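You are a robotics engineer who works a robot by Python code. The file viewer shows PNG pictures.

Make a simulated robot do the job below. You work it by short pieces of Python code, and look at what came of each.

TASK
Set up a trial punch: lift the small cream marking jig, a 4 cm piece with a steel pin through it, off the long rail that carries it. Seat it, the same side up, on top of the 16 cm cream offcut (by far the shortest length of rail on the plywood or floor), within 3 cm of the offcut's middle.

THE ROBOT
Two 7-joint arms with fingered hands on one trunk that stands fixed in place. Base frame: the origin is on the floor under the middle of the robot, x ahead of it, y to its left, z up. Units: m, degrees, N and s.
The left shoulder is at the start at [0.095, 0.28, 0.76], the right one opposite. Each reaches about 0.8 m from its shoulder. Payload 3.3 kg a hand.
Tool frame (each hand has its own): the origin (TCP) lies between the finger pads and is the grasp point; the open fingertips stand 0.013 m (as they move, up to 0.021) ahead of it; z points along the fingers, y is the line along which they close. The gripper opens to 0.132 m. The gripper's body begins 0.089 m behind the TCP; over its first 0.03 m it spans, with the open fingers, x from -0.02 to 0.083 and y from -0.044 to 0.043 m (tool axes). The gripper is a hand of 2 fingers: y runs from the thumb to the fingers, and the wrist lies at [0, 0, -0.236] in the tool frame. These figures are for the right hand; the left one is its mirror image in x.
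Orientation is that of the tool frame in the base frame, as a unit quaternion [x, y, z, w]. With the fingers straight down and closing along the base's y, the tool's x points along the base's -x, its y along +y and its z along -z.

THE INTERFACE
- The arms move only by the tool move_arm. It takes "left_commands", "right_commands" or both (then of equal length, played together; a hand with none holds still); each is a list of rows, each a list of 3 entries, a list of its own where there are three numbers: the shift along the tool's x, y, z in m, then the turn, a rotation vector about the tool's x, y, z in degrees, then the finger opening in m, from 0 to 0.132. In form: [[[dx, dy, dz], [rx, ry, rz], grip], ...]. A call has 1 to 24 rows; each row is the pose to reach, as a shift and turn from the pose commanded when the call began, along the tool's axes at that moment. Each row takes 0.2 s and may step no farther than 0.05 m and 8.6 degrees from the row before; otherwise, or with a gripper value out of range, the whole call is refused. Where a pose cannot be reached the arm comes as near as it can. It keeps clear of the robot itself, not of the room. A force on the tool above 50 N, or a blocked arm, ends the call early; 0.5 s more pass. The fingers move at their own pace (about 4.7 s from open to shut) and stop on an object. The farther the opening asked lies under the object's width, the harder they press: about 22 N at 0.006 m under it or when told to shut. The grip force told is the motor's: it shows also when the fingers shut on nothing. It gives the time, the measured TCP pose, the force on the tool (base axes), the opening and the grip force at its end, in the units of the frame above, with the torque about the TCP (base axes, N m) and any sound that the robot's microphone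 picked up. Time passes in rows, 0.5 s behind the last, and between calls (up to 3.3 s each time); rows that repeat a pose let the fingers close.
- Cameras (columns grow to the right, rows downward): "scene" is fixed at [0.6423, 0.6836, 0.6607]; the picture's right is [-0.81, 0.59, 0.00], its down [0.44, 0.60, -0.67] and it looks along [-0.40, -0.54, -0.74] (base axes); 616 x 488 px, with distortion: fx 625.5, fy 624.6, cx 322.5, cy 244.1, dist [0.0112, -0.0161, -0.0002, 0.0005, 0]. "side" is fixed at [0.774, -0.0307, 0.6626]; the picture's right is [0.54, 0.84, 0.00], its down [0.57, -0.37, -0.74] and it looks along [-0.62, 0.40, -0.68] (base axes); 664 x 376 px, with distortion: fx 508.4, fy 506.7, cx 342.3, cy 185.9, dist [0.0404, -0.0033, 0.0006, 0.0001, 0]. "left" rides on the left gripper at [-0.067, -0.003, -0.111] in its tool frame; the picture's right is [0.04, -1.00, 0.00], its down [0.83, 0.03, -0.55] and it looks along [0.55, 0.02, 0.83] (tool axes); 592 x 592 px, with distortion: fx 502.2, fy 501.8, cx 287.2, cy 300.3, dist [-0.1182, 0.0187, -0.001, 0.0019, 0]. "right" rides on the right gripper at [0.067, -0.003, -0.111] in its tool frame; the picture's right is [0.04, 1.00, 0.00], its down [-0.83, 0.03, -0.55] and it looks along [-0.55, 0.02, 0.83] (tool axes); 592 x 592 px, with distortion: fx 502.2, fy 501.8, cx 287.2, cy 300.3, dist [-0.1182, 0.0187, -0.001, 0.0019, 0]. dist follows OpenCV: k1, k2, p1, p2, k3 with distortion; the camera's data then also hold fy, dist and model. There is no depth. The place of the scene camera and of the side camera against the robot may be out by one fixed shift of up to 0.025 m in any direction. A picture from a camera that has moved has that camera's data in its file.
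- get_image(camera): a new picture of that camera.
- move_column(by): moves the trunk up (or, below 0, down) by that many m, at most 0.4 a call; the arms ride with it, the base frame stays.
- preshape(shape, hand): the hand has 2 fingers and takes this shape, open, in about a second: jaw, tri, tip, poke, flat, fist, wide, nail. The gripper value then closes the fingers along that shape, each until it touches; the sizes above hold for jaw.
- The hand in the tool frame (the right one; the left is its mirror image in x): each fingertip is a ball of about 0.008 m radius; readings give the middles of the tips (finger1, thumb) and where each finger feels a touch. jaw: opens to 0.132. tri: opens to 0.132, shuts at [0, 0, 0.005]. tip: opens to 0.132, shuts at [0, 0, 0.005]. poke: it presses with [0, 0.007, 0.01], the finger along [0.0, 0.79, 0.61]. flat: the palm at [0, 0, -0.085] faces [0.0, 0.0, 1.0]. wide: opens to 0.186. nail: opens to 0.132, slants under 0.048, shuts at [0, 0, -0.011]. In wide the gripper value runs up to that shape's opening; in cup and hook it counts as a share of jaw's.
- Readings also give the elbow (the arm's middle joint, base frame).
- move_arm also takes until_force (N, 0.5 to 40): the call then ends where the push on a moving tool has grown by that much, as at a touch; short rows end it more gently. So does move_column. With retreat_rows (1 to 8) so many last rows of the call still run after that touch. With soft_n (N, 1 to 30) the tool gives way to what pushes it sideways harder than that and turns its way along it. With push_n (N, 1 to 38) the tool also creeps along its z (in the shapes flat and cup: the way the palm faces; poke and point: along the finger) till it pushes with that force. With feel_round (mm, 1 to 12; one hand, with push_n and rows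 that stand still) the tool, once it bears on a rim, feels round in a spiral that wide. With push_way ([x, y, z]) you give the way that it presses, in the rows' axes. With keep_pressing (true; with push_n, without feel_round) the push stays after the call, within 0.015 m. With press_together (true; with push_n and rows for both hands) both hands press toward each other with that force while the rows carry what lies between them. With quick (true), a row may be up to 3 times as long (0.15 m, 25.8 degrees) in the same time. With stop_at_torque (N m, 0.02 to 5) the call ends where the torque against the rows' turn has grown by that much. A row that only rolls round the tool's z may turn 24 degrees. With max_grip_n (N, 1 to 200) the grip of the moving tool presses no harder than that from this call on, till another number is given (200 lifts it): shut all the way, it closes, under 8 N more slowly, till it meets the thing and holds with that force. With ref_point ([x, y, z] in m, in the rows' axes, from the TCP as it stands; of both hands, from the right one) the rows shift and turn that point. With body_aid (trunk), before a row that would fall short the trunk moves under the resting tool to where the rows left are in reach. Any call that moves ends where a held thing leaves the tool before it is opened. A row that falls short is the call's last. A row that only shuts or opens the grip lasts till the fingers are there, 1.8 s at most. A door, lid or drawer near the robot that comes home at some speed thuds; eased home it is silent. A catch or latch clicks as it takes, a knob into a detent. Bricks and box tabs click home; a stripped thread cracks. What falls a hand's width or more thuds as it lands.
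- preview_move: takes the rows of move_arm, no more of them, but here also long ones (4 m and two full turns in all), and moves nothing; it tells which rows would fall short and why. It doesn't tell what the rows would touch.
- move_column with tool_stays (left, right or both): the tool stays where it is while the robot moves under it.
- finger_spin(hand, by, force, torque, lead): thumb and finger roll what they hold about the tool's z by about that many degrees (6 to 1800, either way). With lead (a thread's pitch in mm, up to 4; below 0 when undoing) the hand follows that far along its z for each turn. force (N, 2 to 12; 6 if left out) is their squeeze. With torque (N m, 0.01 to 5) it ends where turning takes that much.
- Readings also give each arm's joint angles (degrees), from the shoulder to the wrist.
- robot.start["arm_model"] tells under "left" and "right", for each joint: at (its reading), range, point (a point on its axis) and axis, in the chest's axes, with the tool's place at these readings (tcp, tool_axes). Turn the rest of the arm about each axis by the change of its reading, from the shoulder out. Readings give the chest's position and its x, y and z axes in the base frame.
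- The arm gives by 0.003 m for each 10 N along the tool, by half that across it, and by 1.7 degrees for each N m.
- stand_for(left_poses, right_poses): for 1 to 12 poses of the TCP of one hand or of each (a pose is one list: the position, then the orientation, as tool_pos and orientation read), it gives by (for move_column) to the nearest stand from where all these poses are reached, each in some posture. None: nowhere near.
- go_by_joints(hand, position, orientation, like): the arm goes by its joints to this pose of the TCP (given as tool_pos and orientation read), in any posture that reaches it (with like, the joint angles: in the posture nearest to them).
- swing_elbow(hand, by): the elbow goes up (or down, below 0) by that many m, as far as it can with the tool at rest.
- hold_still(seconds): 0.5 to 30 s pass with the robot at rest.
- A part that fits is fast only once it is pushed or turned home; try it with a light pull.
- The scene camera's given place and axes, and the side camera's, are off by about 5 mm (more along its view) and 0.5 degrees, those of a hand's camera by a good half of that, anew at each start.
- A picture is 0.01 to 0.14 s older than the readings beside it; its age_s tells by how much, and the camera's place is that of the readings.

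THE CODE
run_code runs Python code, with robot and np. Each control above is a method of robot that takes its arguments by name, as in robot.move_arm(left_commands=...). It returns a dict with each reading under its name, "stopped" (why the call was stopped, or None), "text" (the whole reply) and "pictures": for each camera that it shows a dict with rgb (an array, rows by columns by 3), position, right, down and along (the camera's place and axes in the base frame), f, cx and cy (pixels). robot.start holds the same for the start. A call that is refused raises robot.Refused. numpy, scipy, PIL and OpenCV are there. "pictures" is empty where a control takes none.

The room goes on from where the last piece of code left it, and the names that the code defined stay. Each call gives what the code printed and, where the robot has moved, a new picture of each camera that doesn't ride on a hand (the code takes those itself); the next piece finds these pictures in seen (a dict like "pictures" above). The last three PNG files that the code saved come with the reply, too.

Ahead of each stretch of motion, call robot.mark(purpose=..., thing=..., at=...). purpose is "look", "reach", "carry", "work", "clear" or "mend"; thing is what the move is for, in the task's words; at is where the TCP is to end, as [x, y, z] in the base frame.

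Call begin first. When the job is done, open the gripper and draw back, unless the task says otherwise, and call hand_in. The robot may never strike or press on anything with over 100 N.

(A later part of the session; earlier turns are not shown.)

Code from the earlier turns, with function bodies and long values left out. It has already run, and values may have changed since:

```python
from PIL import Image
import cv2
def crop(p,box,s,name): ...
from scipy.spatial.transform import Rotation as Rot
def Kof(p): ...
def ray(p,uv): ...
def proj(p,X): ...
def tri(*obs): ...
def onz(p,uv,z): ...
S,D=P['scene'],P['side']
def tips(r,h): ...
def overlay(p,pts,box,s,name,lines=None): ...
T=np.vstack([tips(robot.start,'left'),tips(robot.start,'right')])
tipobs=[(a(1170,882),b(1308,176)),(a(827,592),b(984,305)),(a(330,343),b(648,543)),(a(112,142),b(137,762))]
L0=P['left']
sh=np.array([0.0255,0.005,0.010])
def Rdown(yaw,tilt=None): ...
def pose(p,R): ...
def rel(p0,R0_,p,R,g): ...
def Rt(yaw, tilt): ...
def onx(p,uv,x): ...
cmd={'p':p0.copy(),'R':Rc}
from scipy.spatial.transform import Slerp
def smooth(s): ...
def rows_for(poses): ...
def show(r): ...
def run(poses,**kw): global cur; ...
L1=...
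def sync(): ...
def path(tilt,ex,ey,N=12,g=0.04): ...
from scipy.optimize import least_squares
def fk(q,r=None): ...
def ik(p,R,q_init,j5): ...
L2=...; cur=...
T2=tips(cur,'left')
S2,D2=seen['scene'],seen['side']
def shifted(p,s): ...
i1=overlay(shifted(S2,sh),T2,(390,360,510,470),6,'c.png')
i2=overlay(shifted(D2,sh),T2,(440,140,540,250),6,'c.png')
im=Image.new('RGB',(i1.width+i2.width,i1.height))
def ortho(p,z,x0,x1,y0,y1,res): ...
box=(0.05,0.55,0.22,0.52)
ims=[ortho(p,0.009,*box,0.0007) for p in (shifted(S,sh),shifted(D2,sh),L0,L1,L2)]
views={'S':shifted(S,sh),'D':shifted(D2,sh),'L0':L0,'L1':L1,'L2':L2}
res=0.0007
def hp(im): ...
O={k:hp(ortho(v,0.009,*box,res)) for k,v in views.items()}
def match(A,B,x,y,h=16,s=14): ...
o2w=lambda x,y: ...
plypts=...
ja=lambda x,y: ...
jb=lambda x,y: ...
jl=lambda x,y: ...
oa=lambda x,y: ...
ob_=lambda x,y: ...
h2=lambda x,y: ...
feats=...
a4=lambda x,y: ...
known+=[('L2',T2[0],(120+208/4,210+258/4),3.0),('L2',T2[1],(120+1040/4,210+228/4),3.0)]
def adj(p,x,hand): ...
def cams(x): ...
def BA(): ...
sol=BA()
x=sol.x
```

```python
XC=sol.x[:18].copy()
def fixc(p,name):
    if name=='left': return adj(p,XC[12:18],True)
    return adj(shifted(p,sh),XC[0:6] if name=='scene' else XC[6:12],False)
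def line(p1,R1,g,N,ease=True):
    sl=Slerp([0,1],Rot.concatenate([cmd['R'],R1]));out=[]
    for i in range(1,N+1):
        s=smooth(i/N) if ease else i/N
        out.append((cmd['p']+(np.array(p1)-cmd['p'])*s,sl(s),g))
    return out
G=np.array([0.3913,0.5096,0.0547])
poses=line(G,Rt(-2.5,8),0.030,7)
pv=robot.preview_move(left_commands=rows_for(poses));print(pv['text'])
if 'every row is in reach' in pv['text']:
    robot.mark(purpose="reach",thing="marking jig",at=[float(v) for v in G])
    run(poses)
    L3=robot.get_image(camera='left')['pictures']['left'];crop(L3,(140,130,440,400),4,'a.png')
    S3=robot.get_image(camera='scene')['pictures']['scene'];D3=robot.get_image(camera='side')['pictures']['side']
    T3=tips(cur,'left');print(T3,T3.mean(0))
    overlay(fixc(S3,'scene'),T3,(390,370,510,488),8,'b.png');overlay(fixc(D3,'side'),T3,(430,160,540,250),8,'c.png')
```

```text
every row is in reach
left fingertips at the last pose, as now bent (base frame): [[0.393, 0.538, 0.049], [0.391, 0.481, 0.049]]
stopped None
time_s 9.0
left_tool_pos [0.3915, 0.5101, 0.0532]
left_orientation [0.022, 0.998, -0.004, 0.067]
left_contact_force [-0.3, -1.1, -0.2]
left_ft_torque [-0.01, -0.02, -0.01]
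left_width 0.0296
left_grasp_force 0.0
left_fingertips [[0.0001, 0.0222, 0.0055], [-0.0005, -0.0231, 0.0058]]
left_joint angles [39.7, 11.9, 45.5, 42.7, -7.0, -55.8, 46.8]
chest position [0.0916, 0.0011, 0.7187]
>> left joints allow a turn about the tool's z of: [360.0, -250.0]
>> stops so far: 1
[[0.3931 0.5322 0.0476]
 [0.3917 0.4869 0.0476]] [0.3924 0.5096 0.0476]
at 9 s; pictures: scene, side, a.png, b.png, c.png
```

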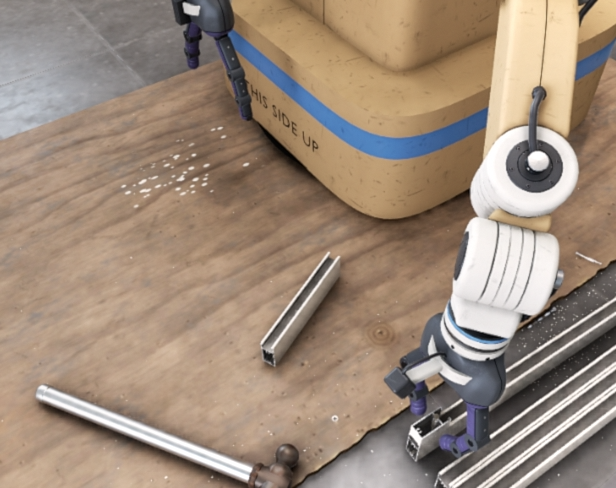

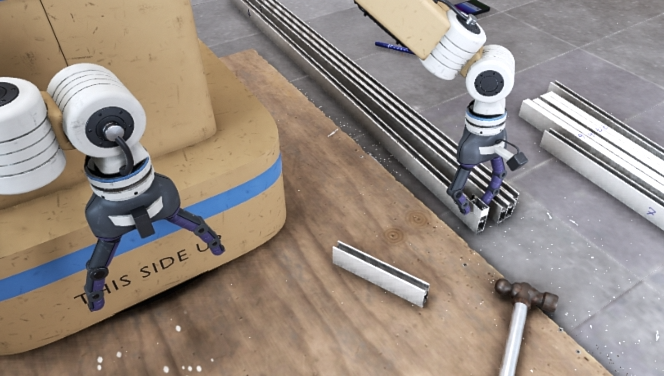

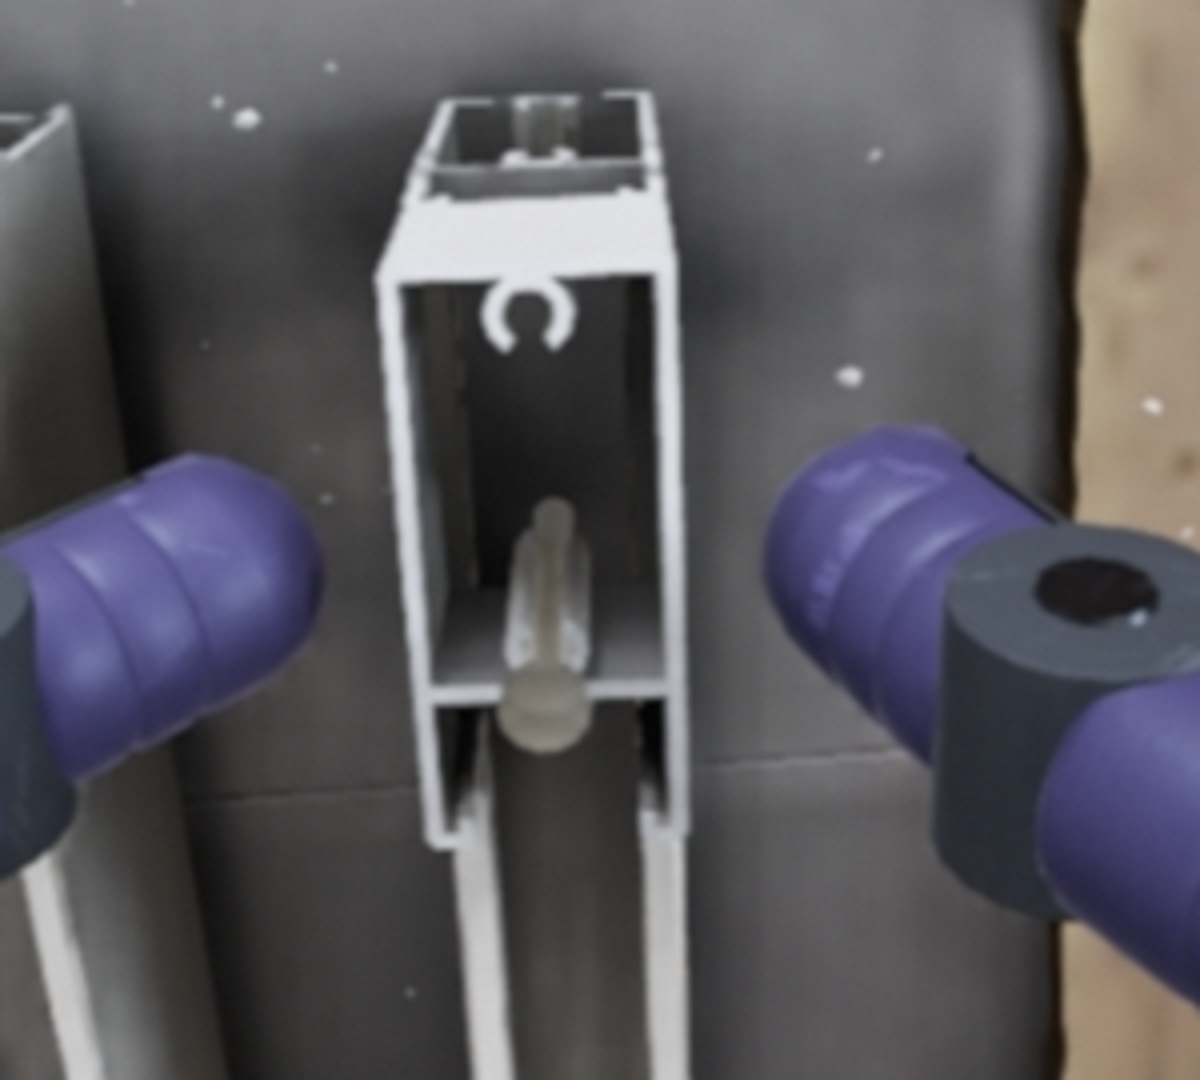

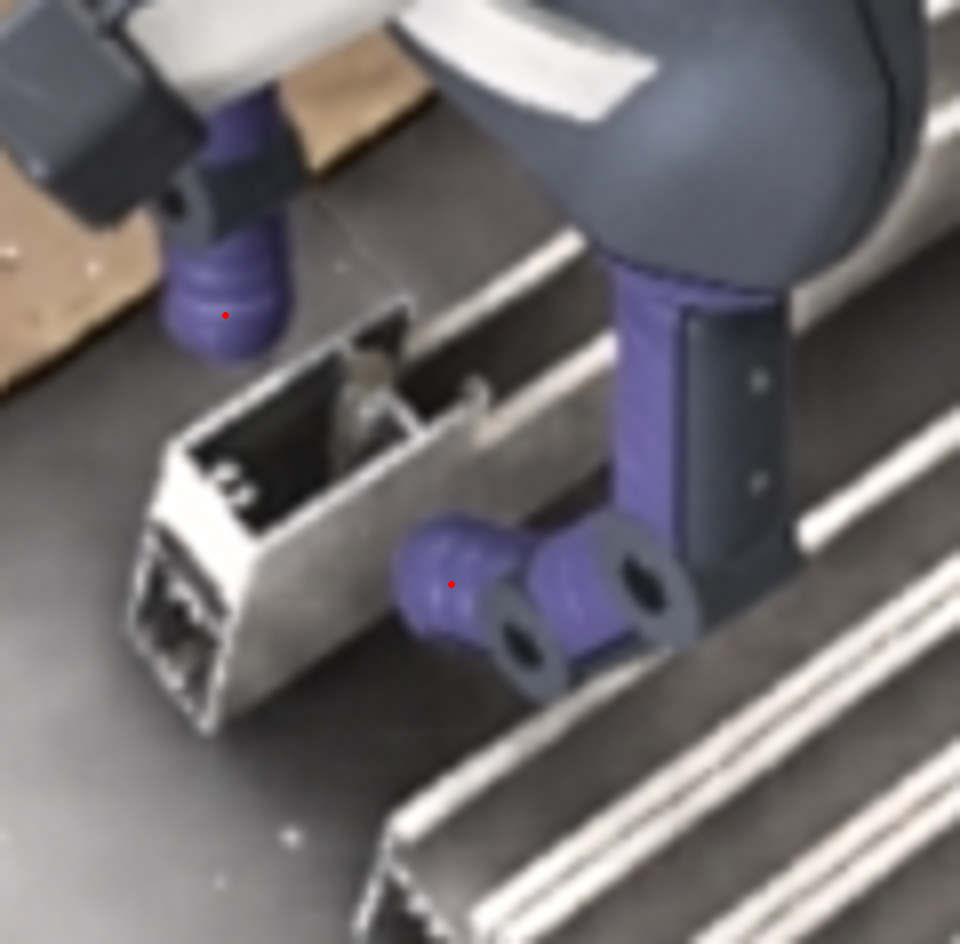

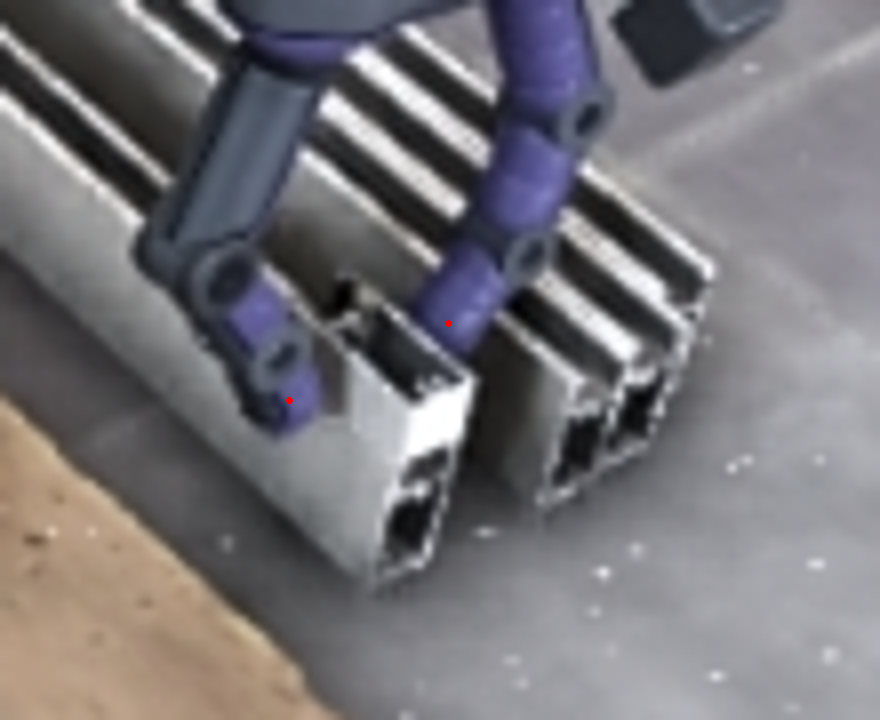

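```python
robot.mark(purpose="reach",thing="marking jig",at=[float(v) for v in G])
r=run([(cmd['p'],cmd['R'],0.0)],max_grip_n=10)
L4=robot.get_image(camera='left')['pictures']['left'];crop(L4,(140,130,440,400),4,'a.png')
print(tips(cur,'left'))
```

```text
stopped None
time_s 10.5
left_tool_pos [0.3915, 0.5101, 0.0531]
left_orientation [0.022, 0.998, -0.004, 0.067]
left_contact_force [-0.8, -0.4, 0.1]
left_ft_torque [-0.02, 0.02, -0.04]
left_width 0.0145
left_grasp_force 10.3
left_fingertips [[-0.0007, 0.014, 0.0046], [0.0002, -0.0138, 0.0041]]
left_joint angles [39.7, 11.9, 45.5, 42.7, -7.0, -55.8, 46.8]
chest position [0.0917, 0.0011, 0.7187]
>> left_mean force: [0.14, -0.05, 0.11]
>> left_touch: [[0.0001, 0.0087, 0.0052], [-0.0004, -0.0089, 0.0037]]
>> left joints allow a turn about the tool's z of: [360.0, -250.0]
>> stops so far: 1
[[0.3934 0.524  0.0486]
 [0.3912 0.4963 0.0491]]
at 11 s; pictures: scene, side, a.png
```

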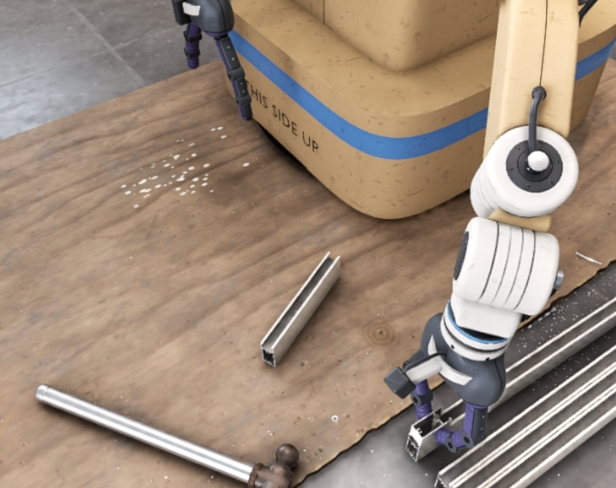

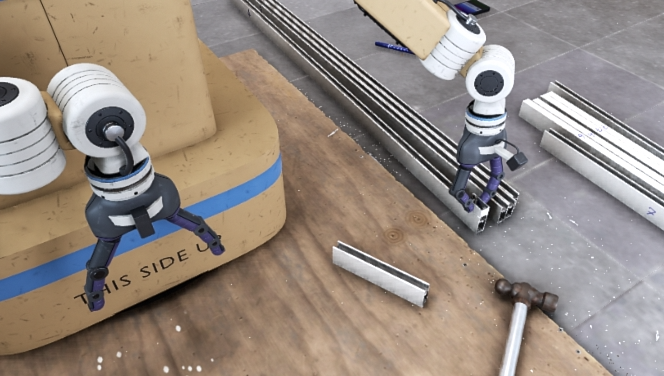

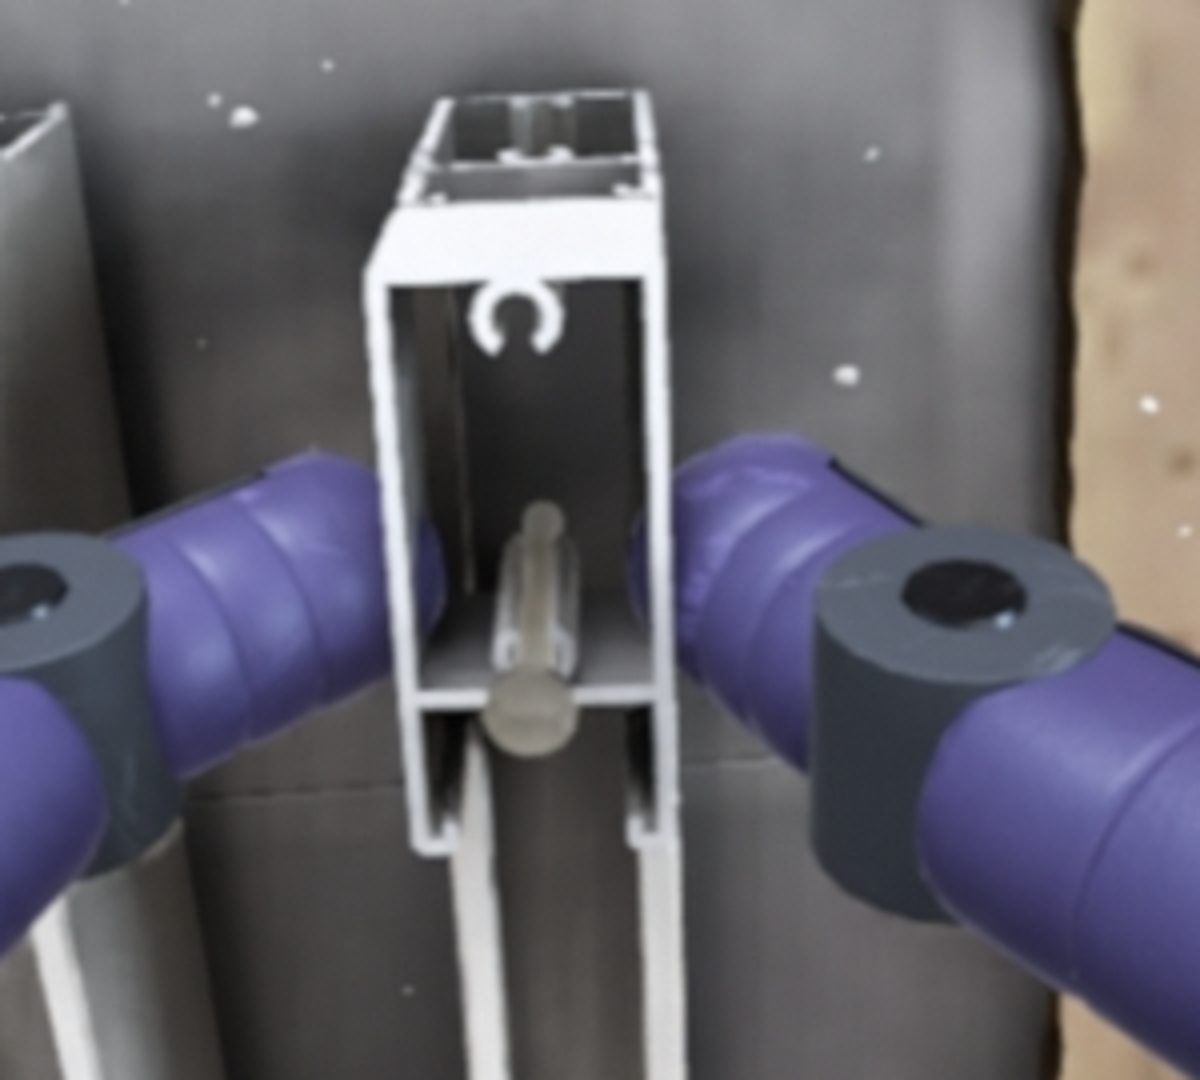

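```python
grasp_meas=(np.array(cur['left_tool_pos']),Rot.from_quat(cur['left_orientation']))
H=np.array([0.4057,0.2908,0.086]);RH=Rt(24.8,8)
p_s=cmd['p'].copy();poses=[]
for dz in (0.003,0.009,0.018,0.028): poses.append((p_s+[0,0,dz],cmd['R'],0.0))
N=15;sl=Slerp([0,1],Rot.concatenate([cmd['R'],RH]))
zs=np.interp(np.arange(1,N+1),[0,1,2,3,5,10,12,14,15],[0.0827,0.092,0.099,0.104,0.107,0.106,0.099,0.089,0.086])
for i in range(1,N+1):
    s=smooth(i/N);p=p_s+(H-p_s)*s;p[2]=zs[i-1];poses.append((p,sl(s),0.0))
pv=robot.preview_move(left_commands=rows_for(poses+[(H-[0,0,0.026],RH,0.0)]));print(pv['text'])
if 'every row is in reach' in pv['text']:
    robot.mark(purpose="carry",thing="marking jig",at=[0.4057,0.2908,0.062])
    run(poses)
    L5=robot.get_image(camera='left')['pictures']['left'];crop(L5,(0,0,592,592),2,'a.png');crop(L5,(140,130,440,400),4,'b.png')
    S5=robot.get_image(camera='scene')['pictures']['scene'];D5=robot.get_image(camera='side')['pictures']['side']
    i1=overlay(S5,None,(245,230,355,375),6,'c.png');i2=overlay(D5,None,(320,200,440,320),6,'c.png')
    im=Image.new('RGB',(i1.width+i2.width,i1.height));im.paste(i1,(0,0));im.paste(i2,(i1.width,0));im.save('c.png')
```

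```text
every row is in reach
left fingertips at the last pose, as now bent (base frame): [[0.4, 0.304, 0.055], [0.412, 0.278, 0.056]]
stopped None
time_s 15.0
left_tool_pos [0.406, 0.2914, 0.0859]
left_orientation [-0.213, 0.975, 0.013, 0.069]
left_contact_force [-0.3, 0.5, 0.2]
left_ft_torque [0.0, 0.02, 0.04]
left_width 0.0143
left_grasp_force 9.4
left_fingertips [[-0.0007, 0.014, 0.0046], [0.0002, -0.0138, 0.0041]]
left_joint angles [24.2, -8.3, 4.5, 76.7, 25.5, -64.7, 85.2]
chest position [0.0934, 0.0009, 0.718]
>> left_touch: [[0.0002, 0.0085, 0.0052], [-0.0003, -0.0078, 0.0033]]
>> left joints allow a turn about the tool's z of: [360.0, 0.0]
>> stops so far: 1
at 15 s; pictures: scene, side, a.png, b.png, c.png
```

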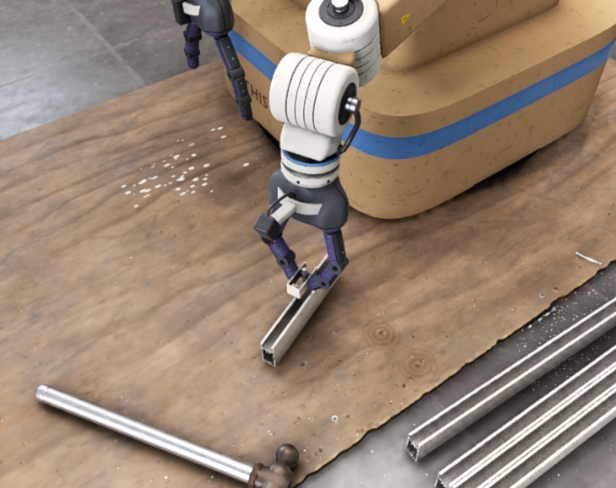

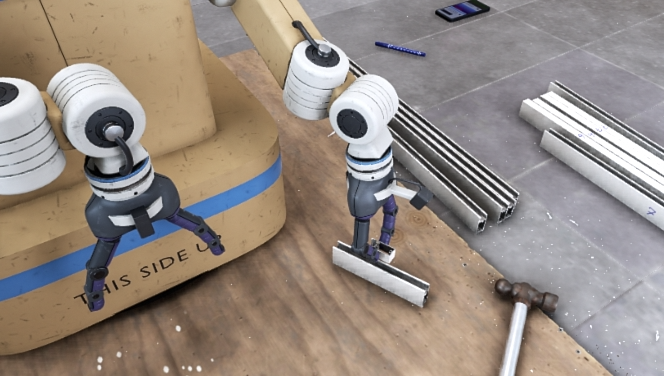

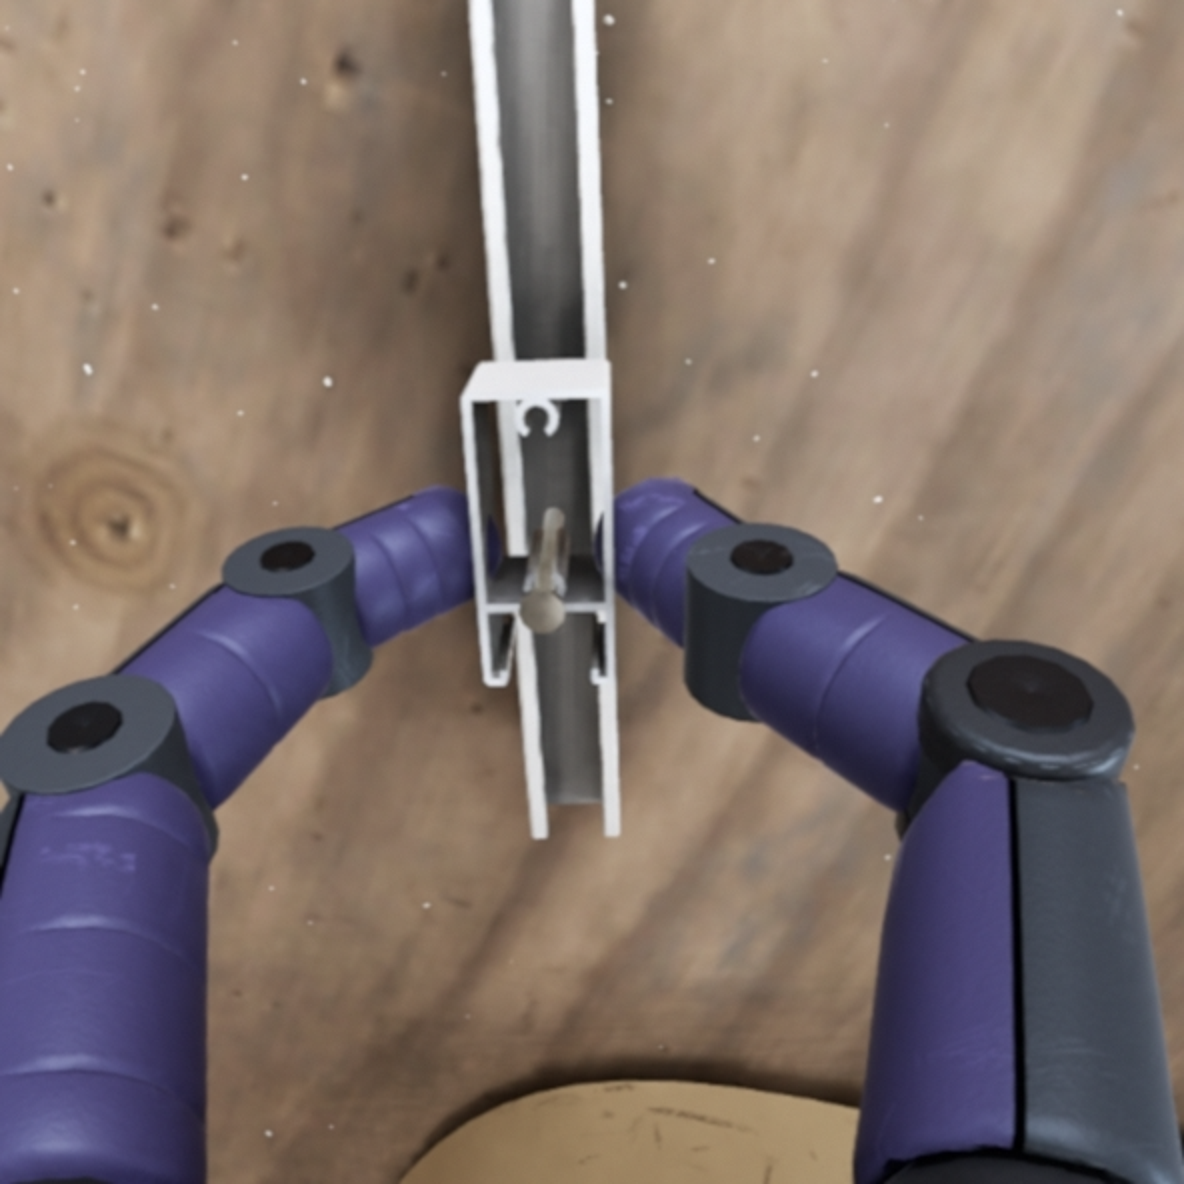

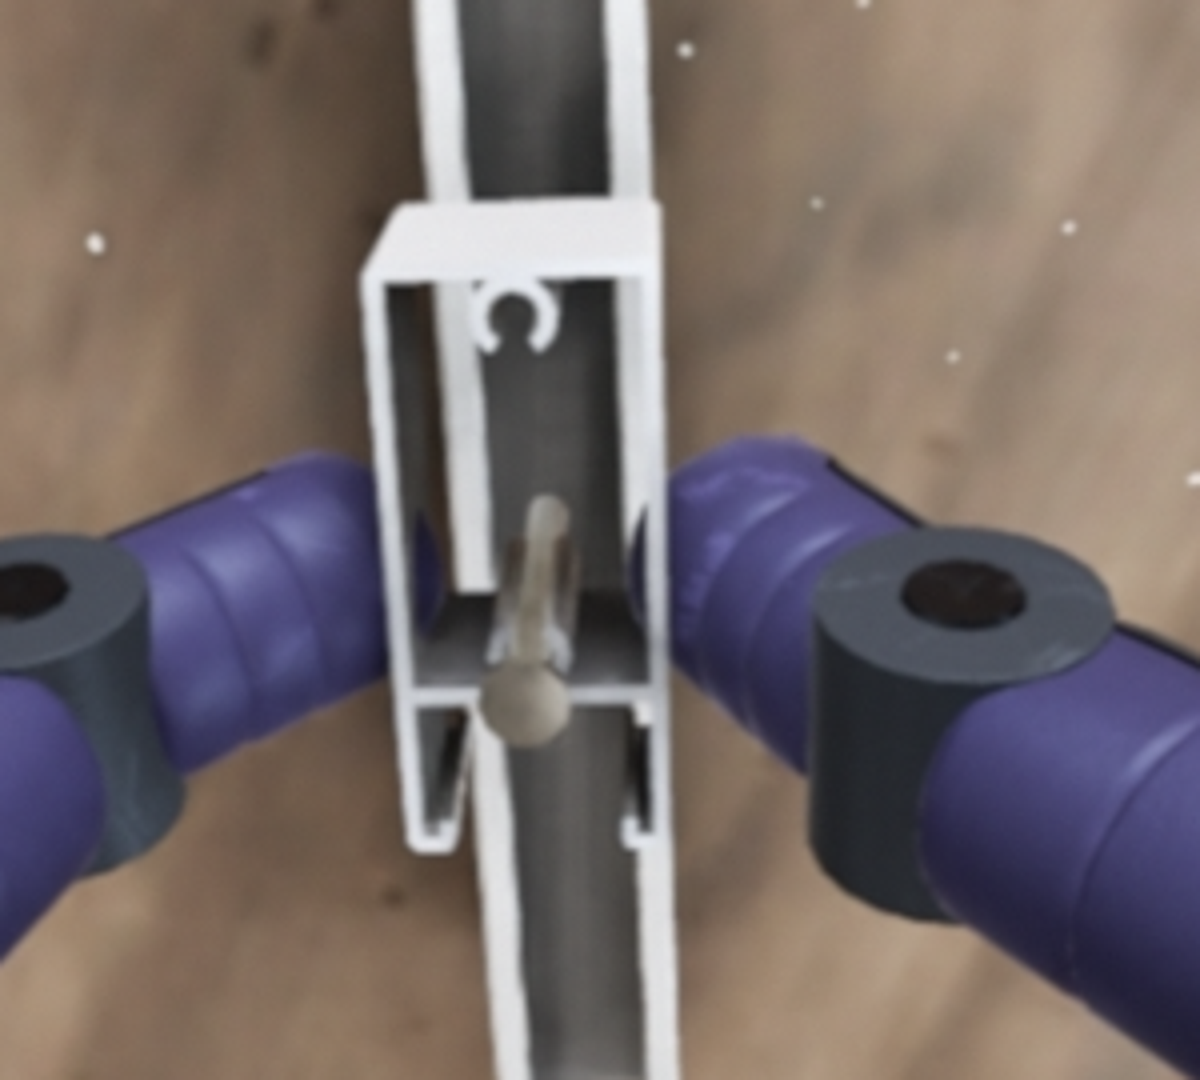

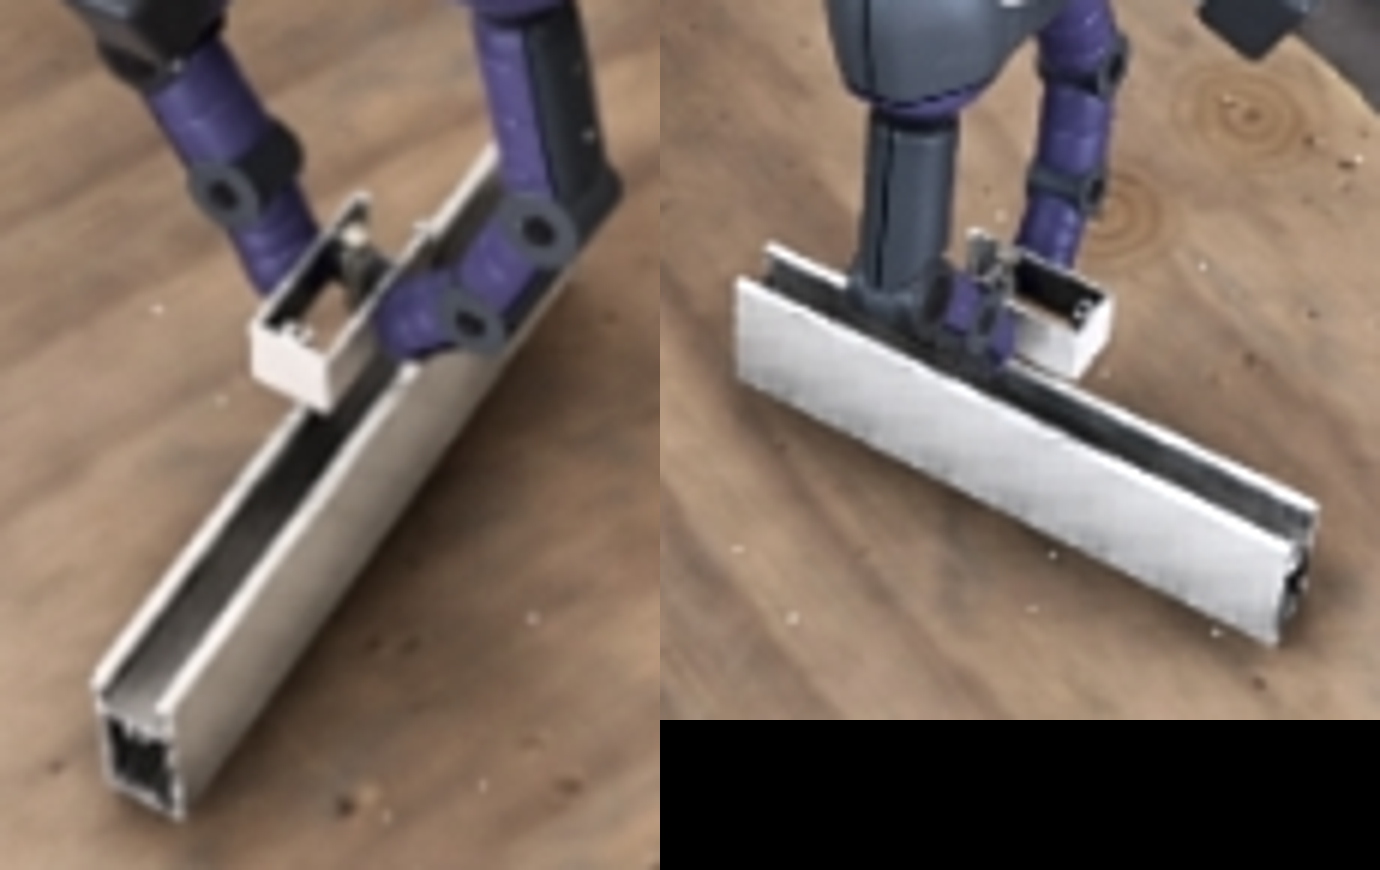

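```python
C5=fixc(L5,'left');c4=lambda x,y:(140+(x+.5)/4-.5,130+(y+.5)/4-.5)
g=cv2.cvtColor(L5['rgb'],cv2.COLOR_RGB2GRAY).astype(float)
def edges(g,row,u0,u1):
    v=g[row-1:row+2,u0:u1].mean(0);hi=v.max();idx=np.where(v>hi-25)[0];i,j=idx[0],idx[-1]
    tl=(hi+v[i-4])/2;tr=(hi+v[j+4])/2
    while v[i]>tl:i-=1
    while v[j]>tr:j+=1
    return u0+i+(tl-v[i])/(v[i+1]-v[i]),u0+j-(tr-v[j])/(v[j-1]-v[j])
zt=0.049;cs=[]
for row in (3,30,70,100,120,165,360,380,410):
    l,r_=edges(g,row,222,322);A,B=onz(C5,(l,row),zt),onz(C5,(r_,row),zt);cs.append((A+B)/2);print(row,round(l,1),round(r_,1),cs[-1],np.linalg.norm(A-B))
cs=np.array(cs);m=cs.mean(0);u=np.linalg.svd(cs-m)[2][0];u*=np.sign(u[0]);n=np.array([-u[1],u[0],0]);print('yaw',np.degrees(np.arctan2(u[1],u[0])),(cs-m)@n)
rear=(onz(C5,h2(531,838),zt)+onz(C5,h2(620,835),zt))/2;mid=rear+0.08*u;mid-=n*((mid-m)@n);print('rear',rear,'mid',mid)
dz=cur['left_tool_pos'][2]-grasp_meas[0][2]
for nme,uv,z in [('bot f+',(398,204),0.04),('bot f-',(661,200),0.04),('top f+',(361,270),0.056),('top f-',(663,262),0.056),('top b+',(410,853),0.056),('top b-',(673,846),0.056),('web bot+',(441,592),0.04),('web bot-',(645,588),0.04),('pin tip',(549,513),0.031),('pin top',(525,705),0.064)]:
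    X=onz(C5,c4(*uv),z+dz);print(nme,'along %.4f lat %.4f'%((X-mid)@u,(X-mid)@n))
print(cur['left_elbow'])
```

```text
3 234.3 296.7 [0.4672 0.3173 0.049 ] 0.01756337924215952
30 235.9 297.7 [0.4606 0.3143 0.049 ] 0.017651114585356325
70 238.7 299.0 [0.4507 0.3097 0.049 ] 0.017619675118812007
100 240.5 300.0 [0.443  0.3062 0.049 ] 0.01771983127444219
120 242.3 300.5 [0.4378 0.3038 0.049 ] 0.017573002546402147
165 245.3 302.1 [0.4254 0.2981 0.049 ] 0.017715015849495346
360 260.6 308.0 [0.3604 0.2681 0.049 ] 0.01762933881035016
380 262.3 308.6 [0.3523 0.2643 0.049 ] 0.017600894370572908
410 265.0 309.5 [0.3393 0.2582 0.049 ] 0.017491252303827594
yaw 24.785373651516007 [-0. -0. -0.  0. -0.  0.  0. -0. -0.]
rear [0.3356 0.2566 0.049 ] mid [0.4082 0.2901 0.049 ]
bot f+ along 0.0195 lat 0.0087
bot f- along 0.0190 lat -0.0089
top f+ along 0.0191 lat 0.0095
top f- along 0.0187 lat -0.0085
top b+ along -0.0213 lat 0.0099
top b- along -0.0215 lat -0.0081
web bot+ along -0.0088 lat 0.0079
web bot- along -0.0092 lat -0.0070
pin tip along -0.0065 lat 0.0001
pin top along -0.0064 lat 0.0009
[0.1337, 0.2391, 0.4198]
at 15 s; pictures: none, as the robot has not moved
```

```python
RP=Rot.from_rotvec(u*np.radians(1.5))*Rot.from_euler('z',0.4,degrees=True)*cmd['R']
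PP=cmd['p']-0.0006*n+0.0008*u;PP[2]=0.0605
for d in ([0,0,0],[0,0,-0.02],[0,0,-0.04],[0,-0.02,0],[-0.02,0,0],[-0.04,0,0],[0,-0.04,0]):
    print(d,robot.preview_move(left_commands=rows_for([(PP+d,RP,0.0)]))['text'].split('\n')[0])
for y in (3,6,10,20):
    print(y,robot.preview_move(left_commands=rows_for([(cmd['p'],cmd['R']*Rot.from_euler('z',-y,degrees=True),0.0)]))['text'].split('\n')[0])
```

```text
[0, 0, 0] every row is in reach
[0, 0, -0.02] every row is in reach
[0, 0, -0.04] every row is in reach
[0, -0.02, 0] every row is in reach
[-0.02, 0, 0] every row is in reach
[-0.04, 0, 0] every row is in reach
[0, -0.04, 0] every row is in reach
3 every row is in reach
6 every row is in reach
10 every row is in reach
20 every row is in reach
at 15 s; pictures: scene, side
```

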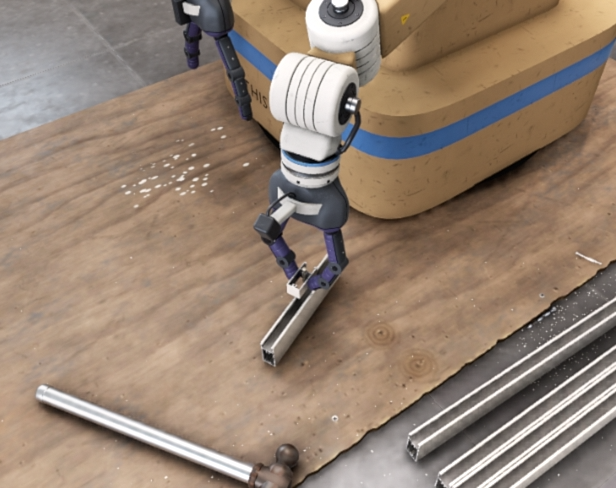

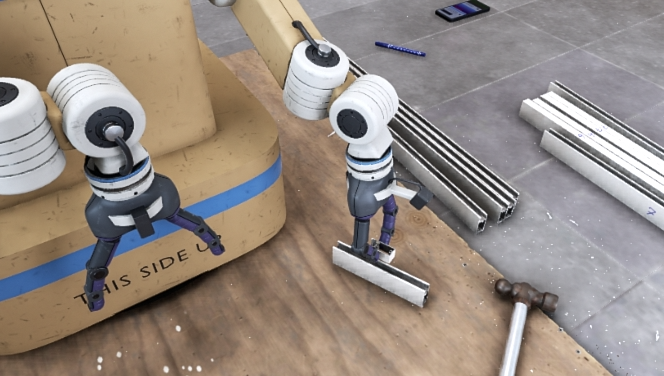

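```python
sl=Slerp([0,1],Rot.concatenate([cmd['R'],RP]));poses=[]
zs=[0.083,0.079,0.0745,0.0705,0.0675,0.0655,0.064,0.063,0.062,0.061,0.060]
for i,z in enumerate(zs):
    s=min(1,(i+1)/3);p=cmd['p']+(PP-cmd['p'])*s;p[2]=z;poses.append((p,sl(s),0.0))
robot.mark(purpose="carry",thing="marking jig",at=[float(PP[0]),float(PP[1]),0.062])
r=run(poses,until_force=2.5)
def look(tag):
    L=robot.get_image(camera='left')['pictures']['left'];crop(L,(140,130,440,400),4,'b.png')
    Sx=robot.get_image(camera='scene')['pictures']['scene'];Dx=robot.get_image(camera='side')['pictures']['side']
    i1=overlay(Sx,None,(245,230,355,375),6,'c.png');i2=overlay(Dx,None,(320,200,440,345),6,'c.png')
    im=Image.new('RGB',(i1.width+i2.width,i1.height));im.paste(i1,(0,0));im.paste(i2,(i1.width,0));im.save('c.png');return L,Sx,Dx
L6,S6,D6=look(6)
```

```text
stopped stopped in row 11 (left hand): the force on the tool changed by as much as was asked; the commanded pose now lies on the row's line, as far along as the tool got
time_s 18.6
left_tool_pos [0.4063, 0.2899, 0.0611]
left_orientation [-0.217, 0.974, 0.027, 0.066]
left_contact_force [-0.2, 0.7, 2.1]
left_ft_torque [0.0, 0.03, 0.04]
left_width 0.0144
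left_grasp_force 10.0
left_fingertips [[-0.0007, 0.014, 0.0046], [0.0002, -0.0138, 0.0041]]
left_joint angles [28.1, -8.5, 5.9, 65.1, 23.8, -57.1, 87.7]
chest position [0.0927, 0.0001, 0.7236]
>> left_touch: [[-0.0006, 0.0094, 0.0044], [0.0004, -0.0079, 0.0041]]
>> left joints allow a turn about the tool's z of: [360.0, -10.0]
>> stops so far: 1
>> stopped in row 11 (left hand): the force on the tool changed by as much as was asked; the commanded pose now lies on the row's line, as far along as the tool got
at 19 s; pictures: scene, side, b.png, c.png
```

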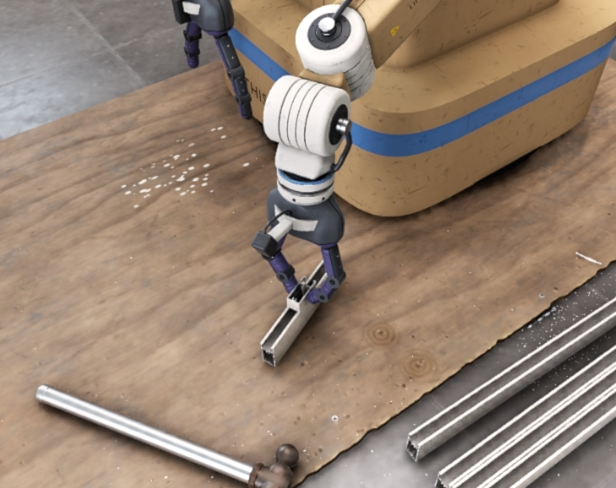

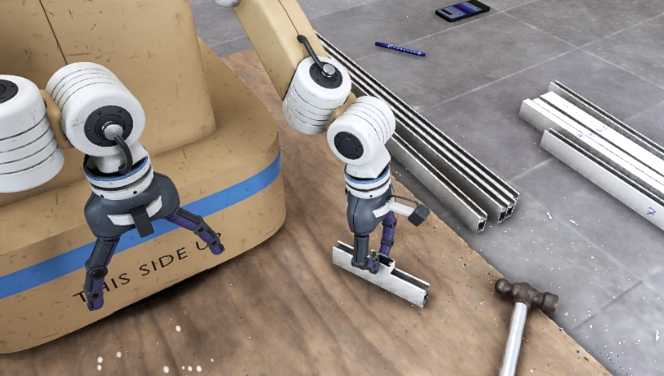

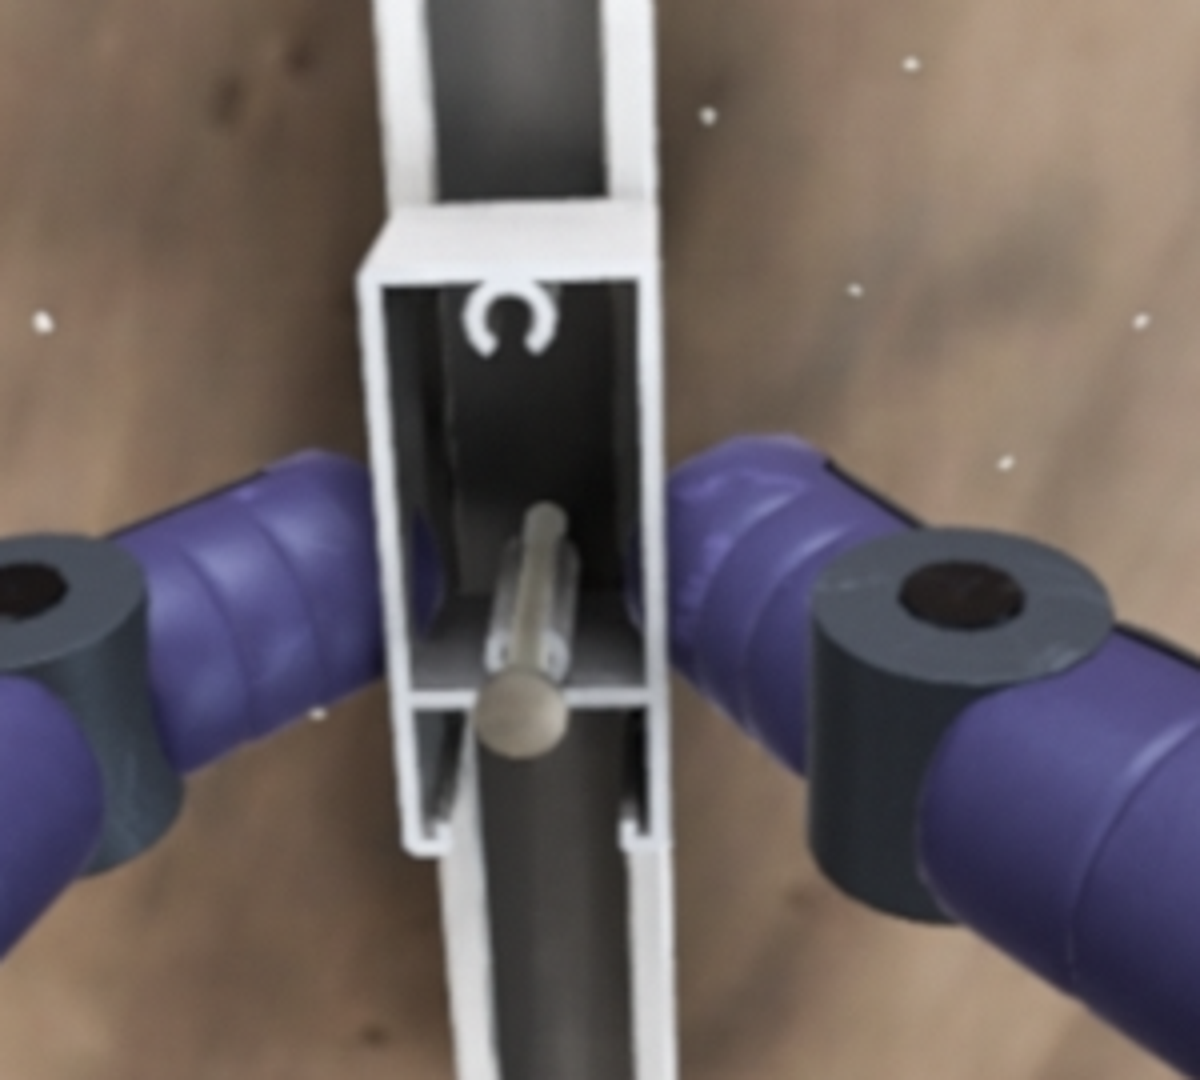

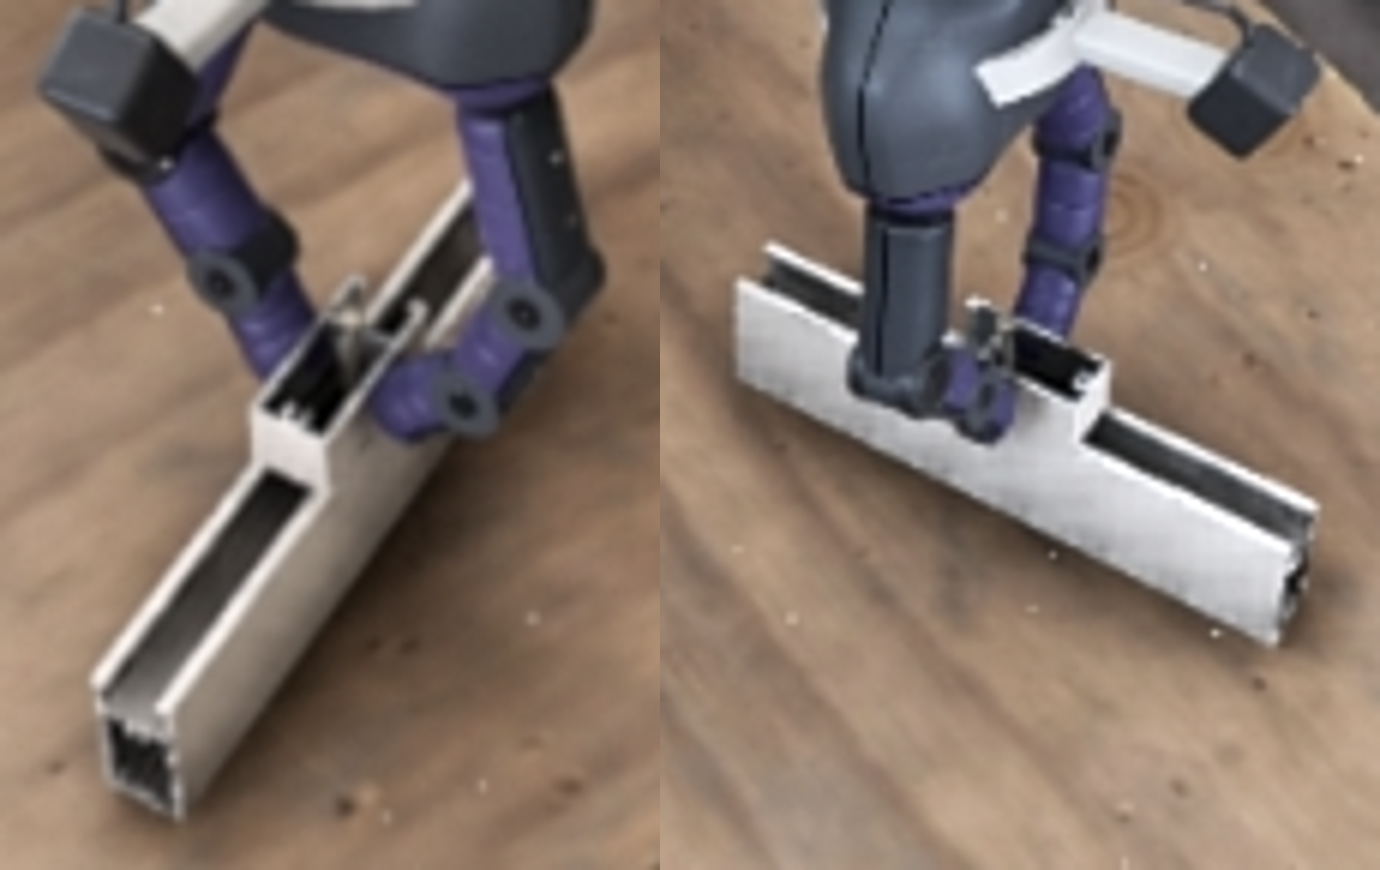

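```python
sync()
up=cmd['p']+[0,0,0.10]
poses=[(cmd['p'].copy(),cmd['R'],0.042)]+[(p,R,0.042+0.004*(i+1)) for i,(p,R,_) in enumerate(line(up,cmd['R'],0.042,8))]
pv=robot.preview_move(left_commands=rows_for(poses));print(pv['text'])
if 'every row is in reach' in pv['text']:
    robot.mark(purpose="clear",thing="marking jig",at=[float(v) for v in up])
    run(poses)
    L7,S7,D7=look(7);crop(L7,(0,0,592,592),2,'b.png')
```

```text
every row is in reach
left fingertips at the last pose, as now bent (base frame): [[0.401, 0.303, 0.156], [0.413, 0.278, 0.156]]
stopped None
time_s 22.4
left_tool_pos [0.4072, 0.2894, 0.1594]
left_orientation [-0.217, 0.974, 0.027, 0.066]
left_contact_force [0.2, -0.2, -0.9]
left_ft_torque [0.01, -0.01, 0.0]
left_width 0.0741
left_grasp_force 0.1
left_fingertips [[0.0, 0.0455, 0.0046], [-0.0002, -0.0466, 0.0052]]
left_joint angles [23.4, 2.0, -14.5, 93.3, 46.0, -83.3, 83.7]
chest position [0.0927, 0.0008, 0.7184]
>> left joints allow a turn about the tool's z of: [360.0, -70.0]
>> stops so far: 1
at 22 s; pictures: scene, side, c.png, b.png
```

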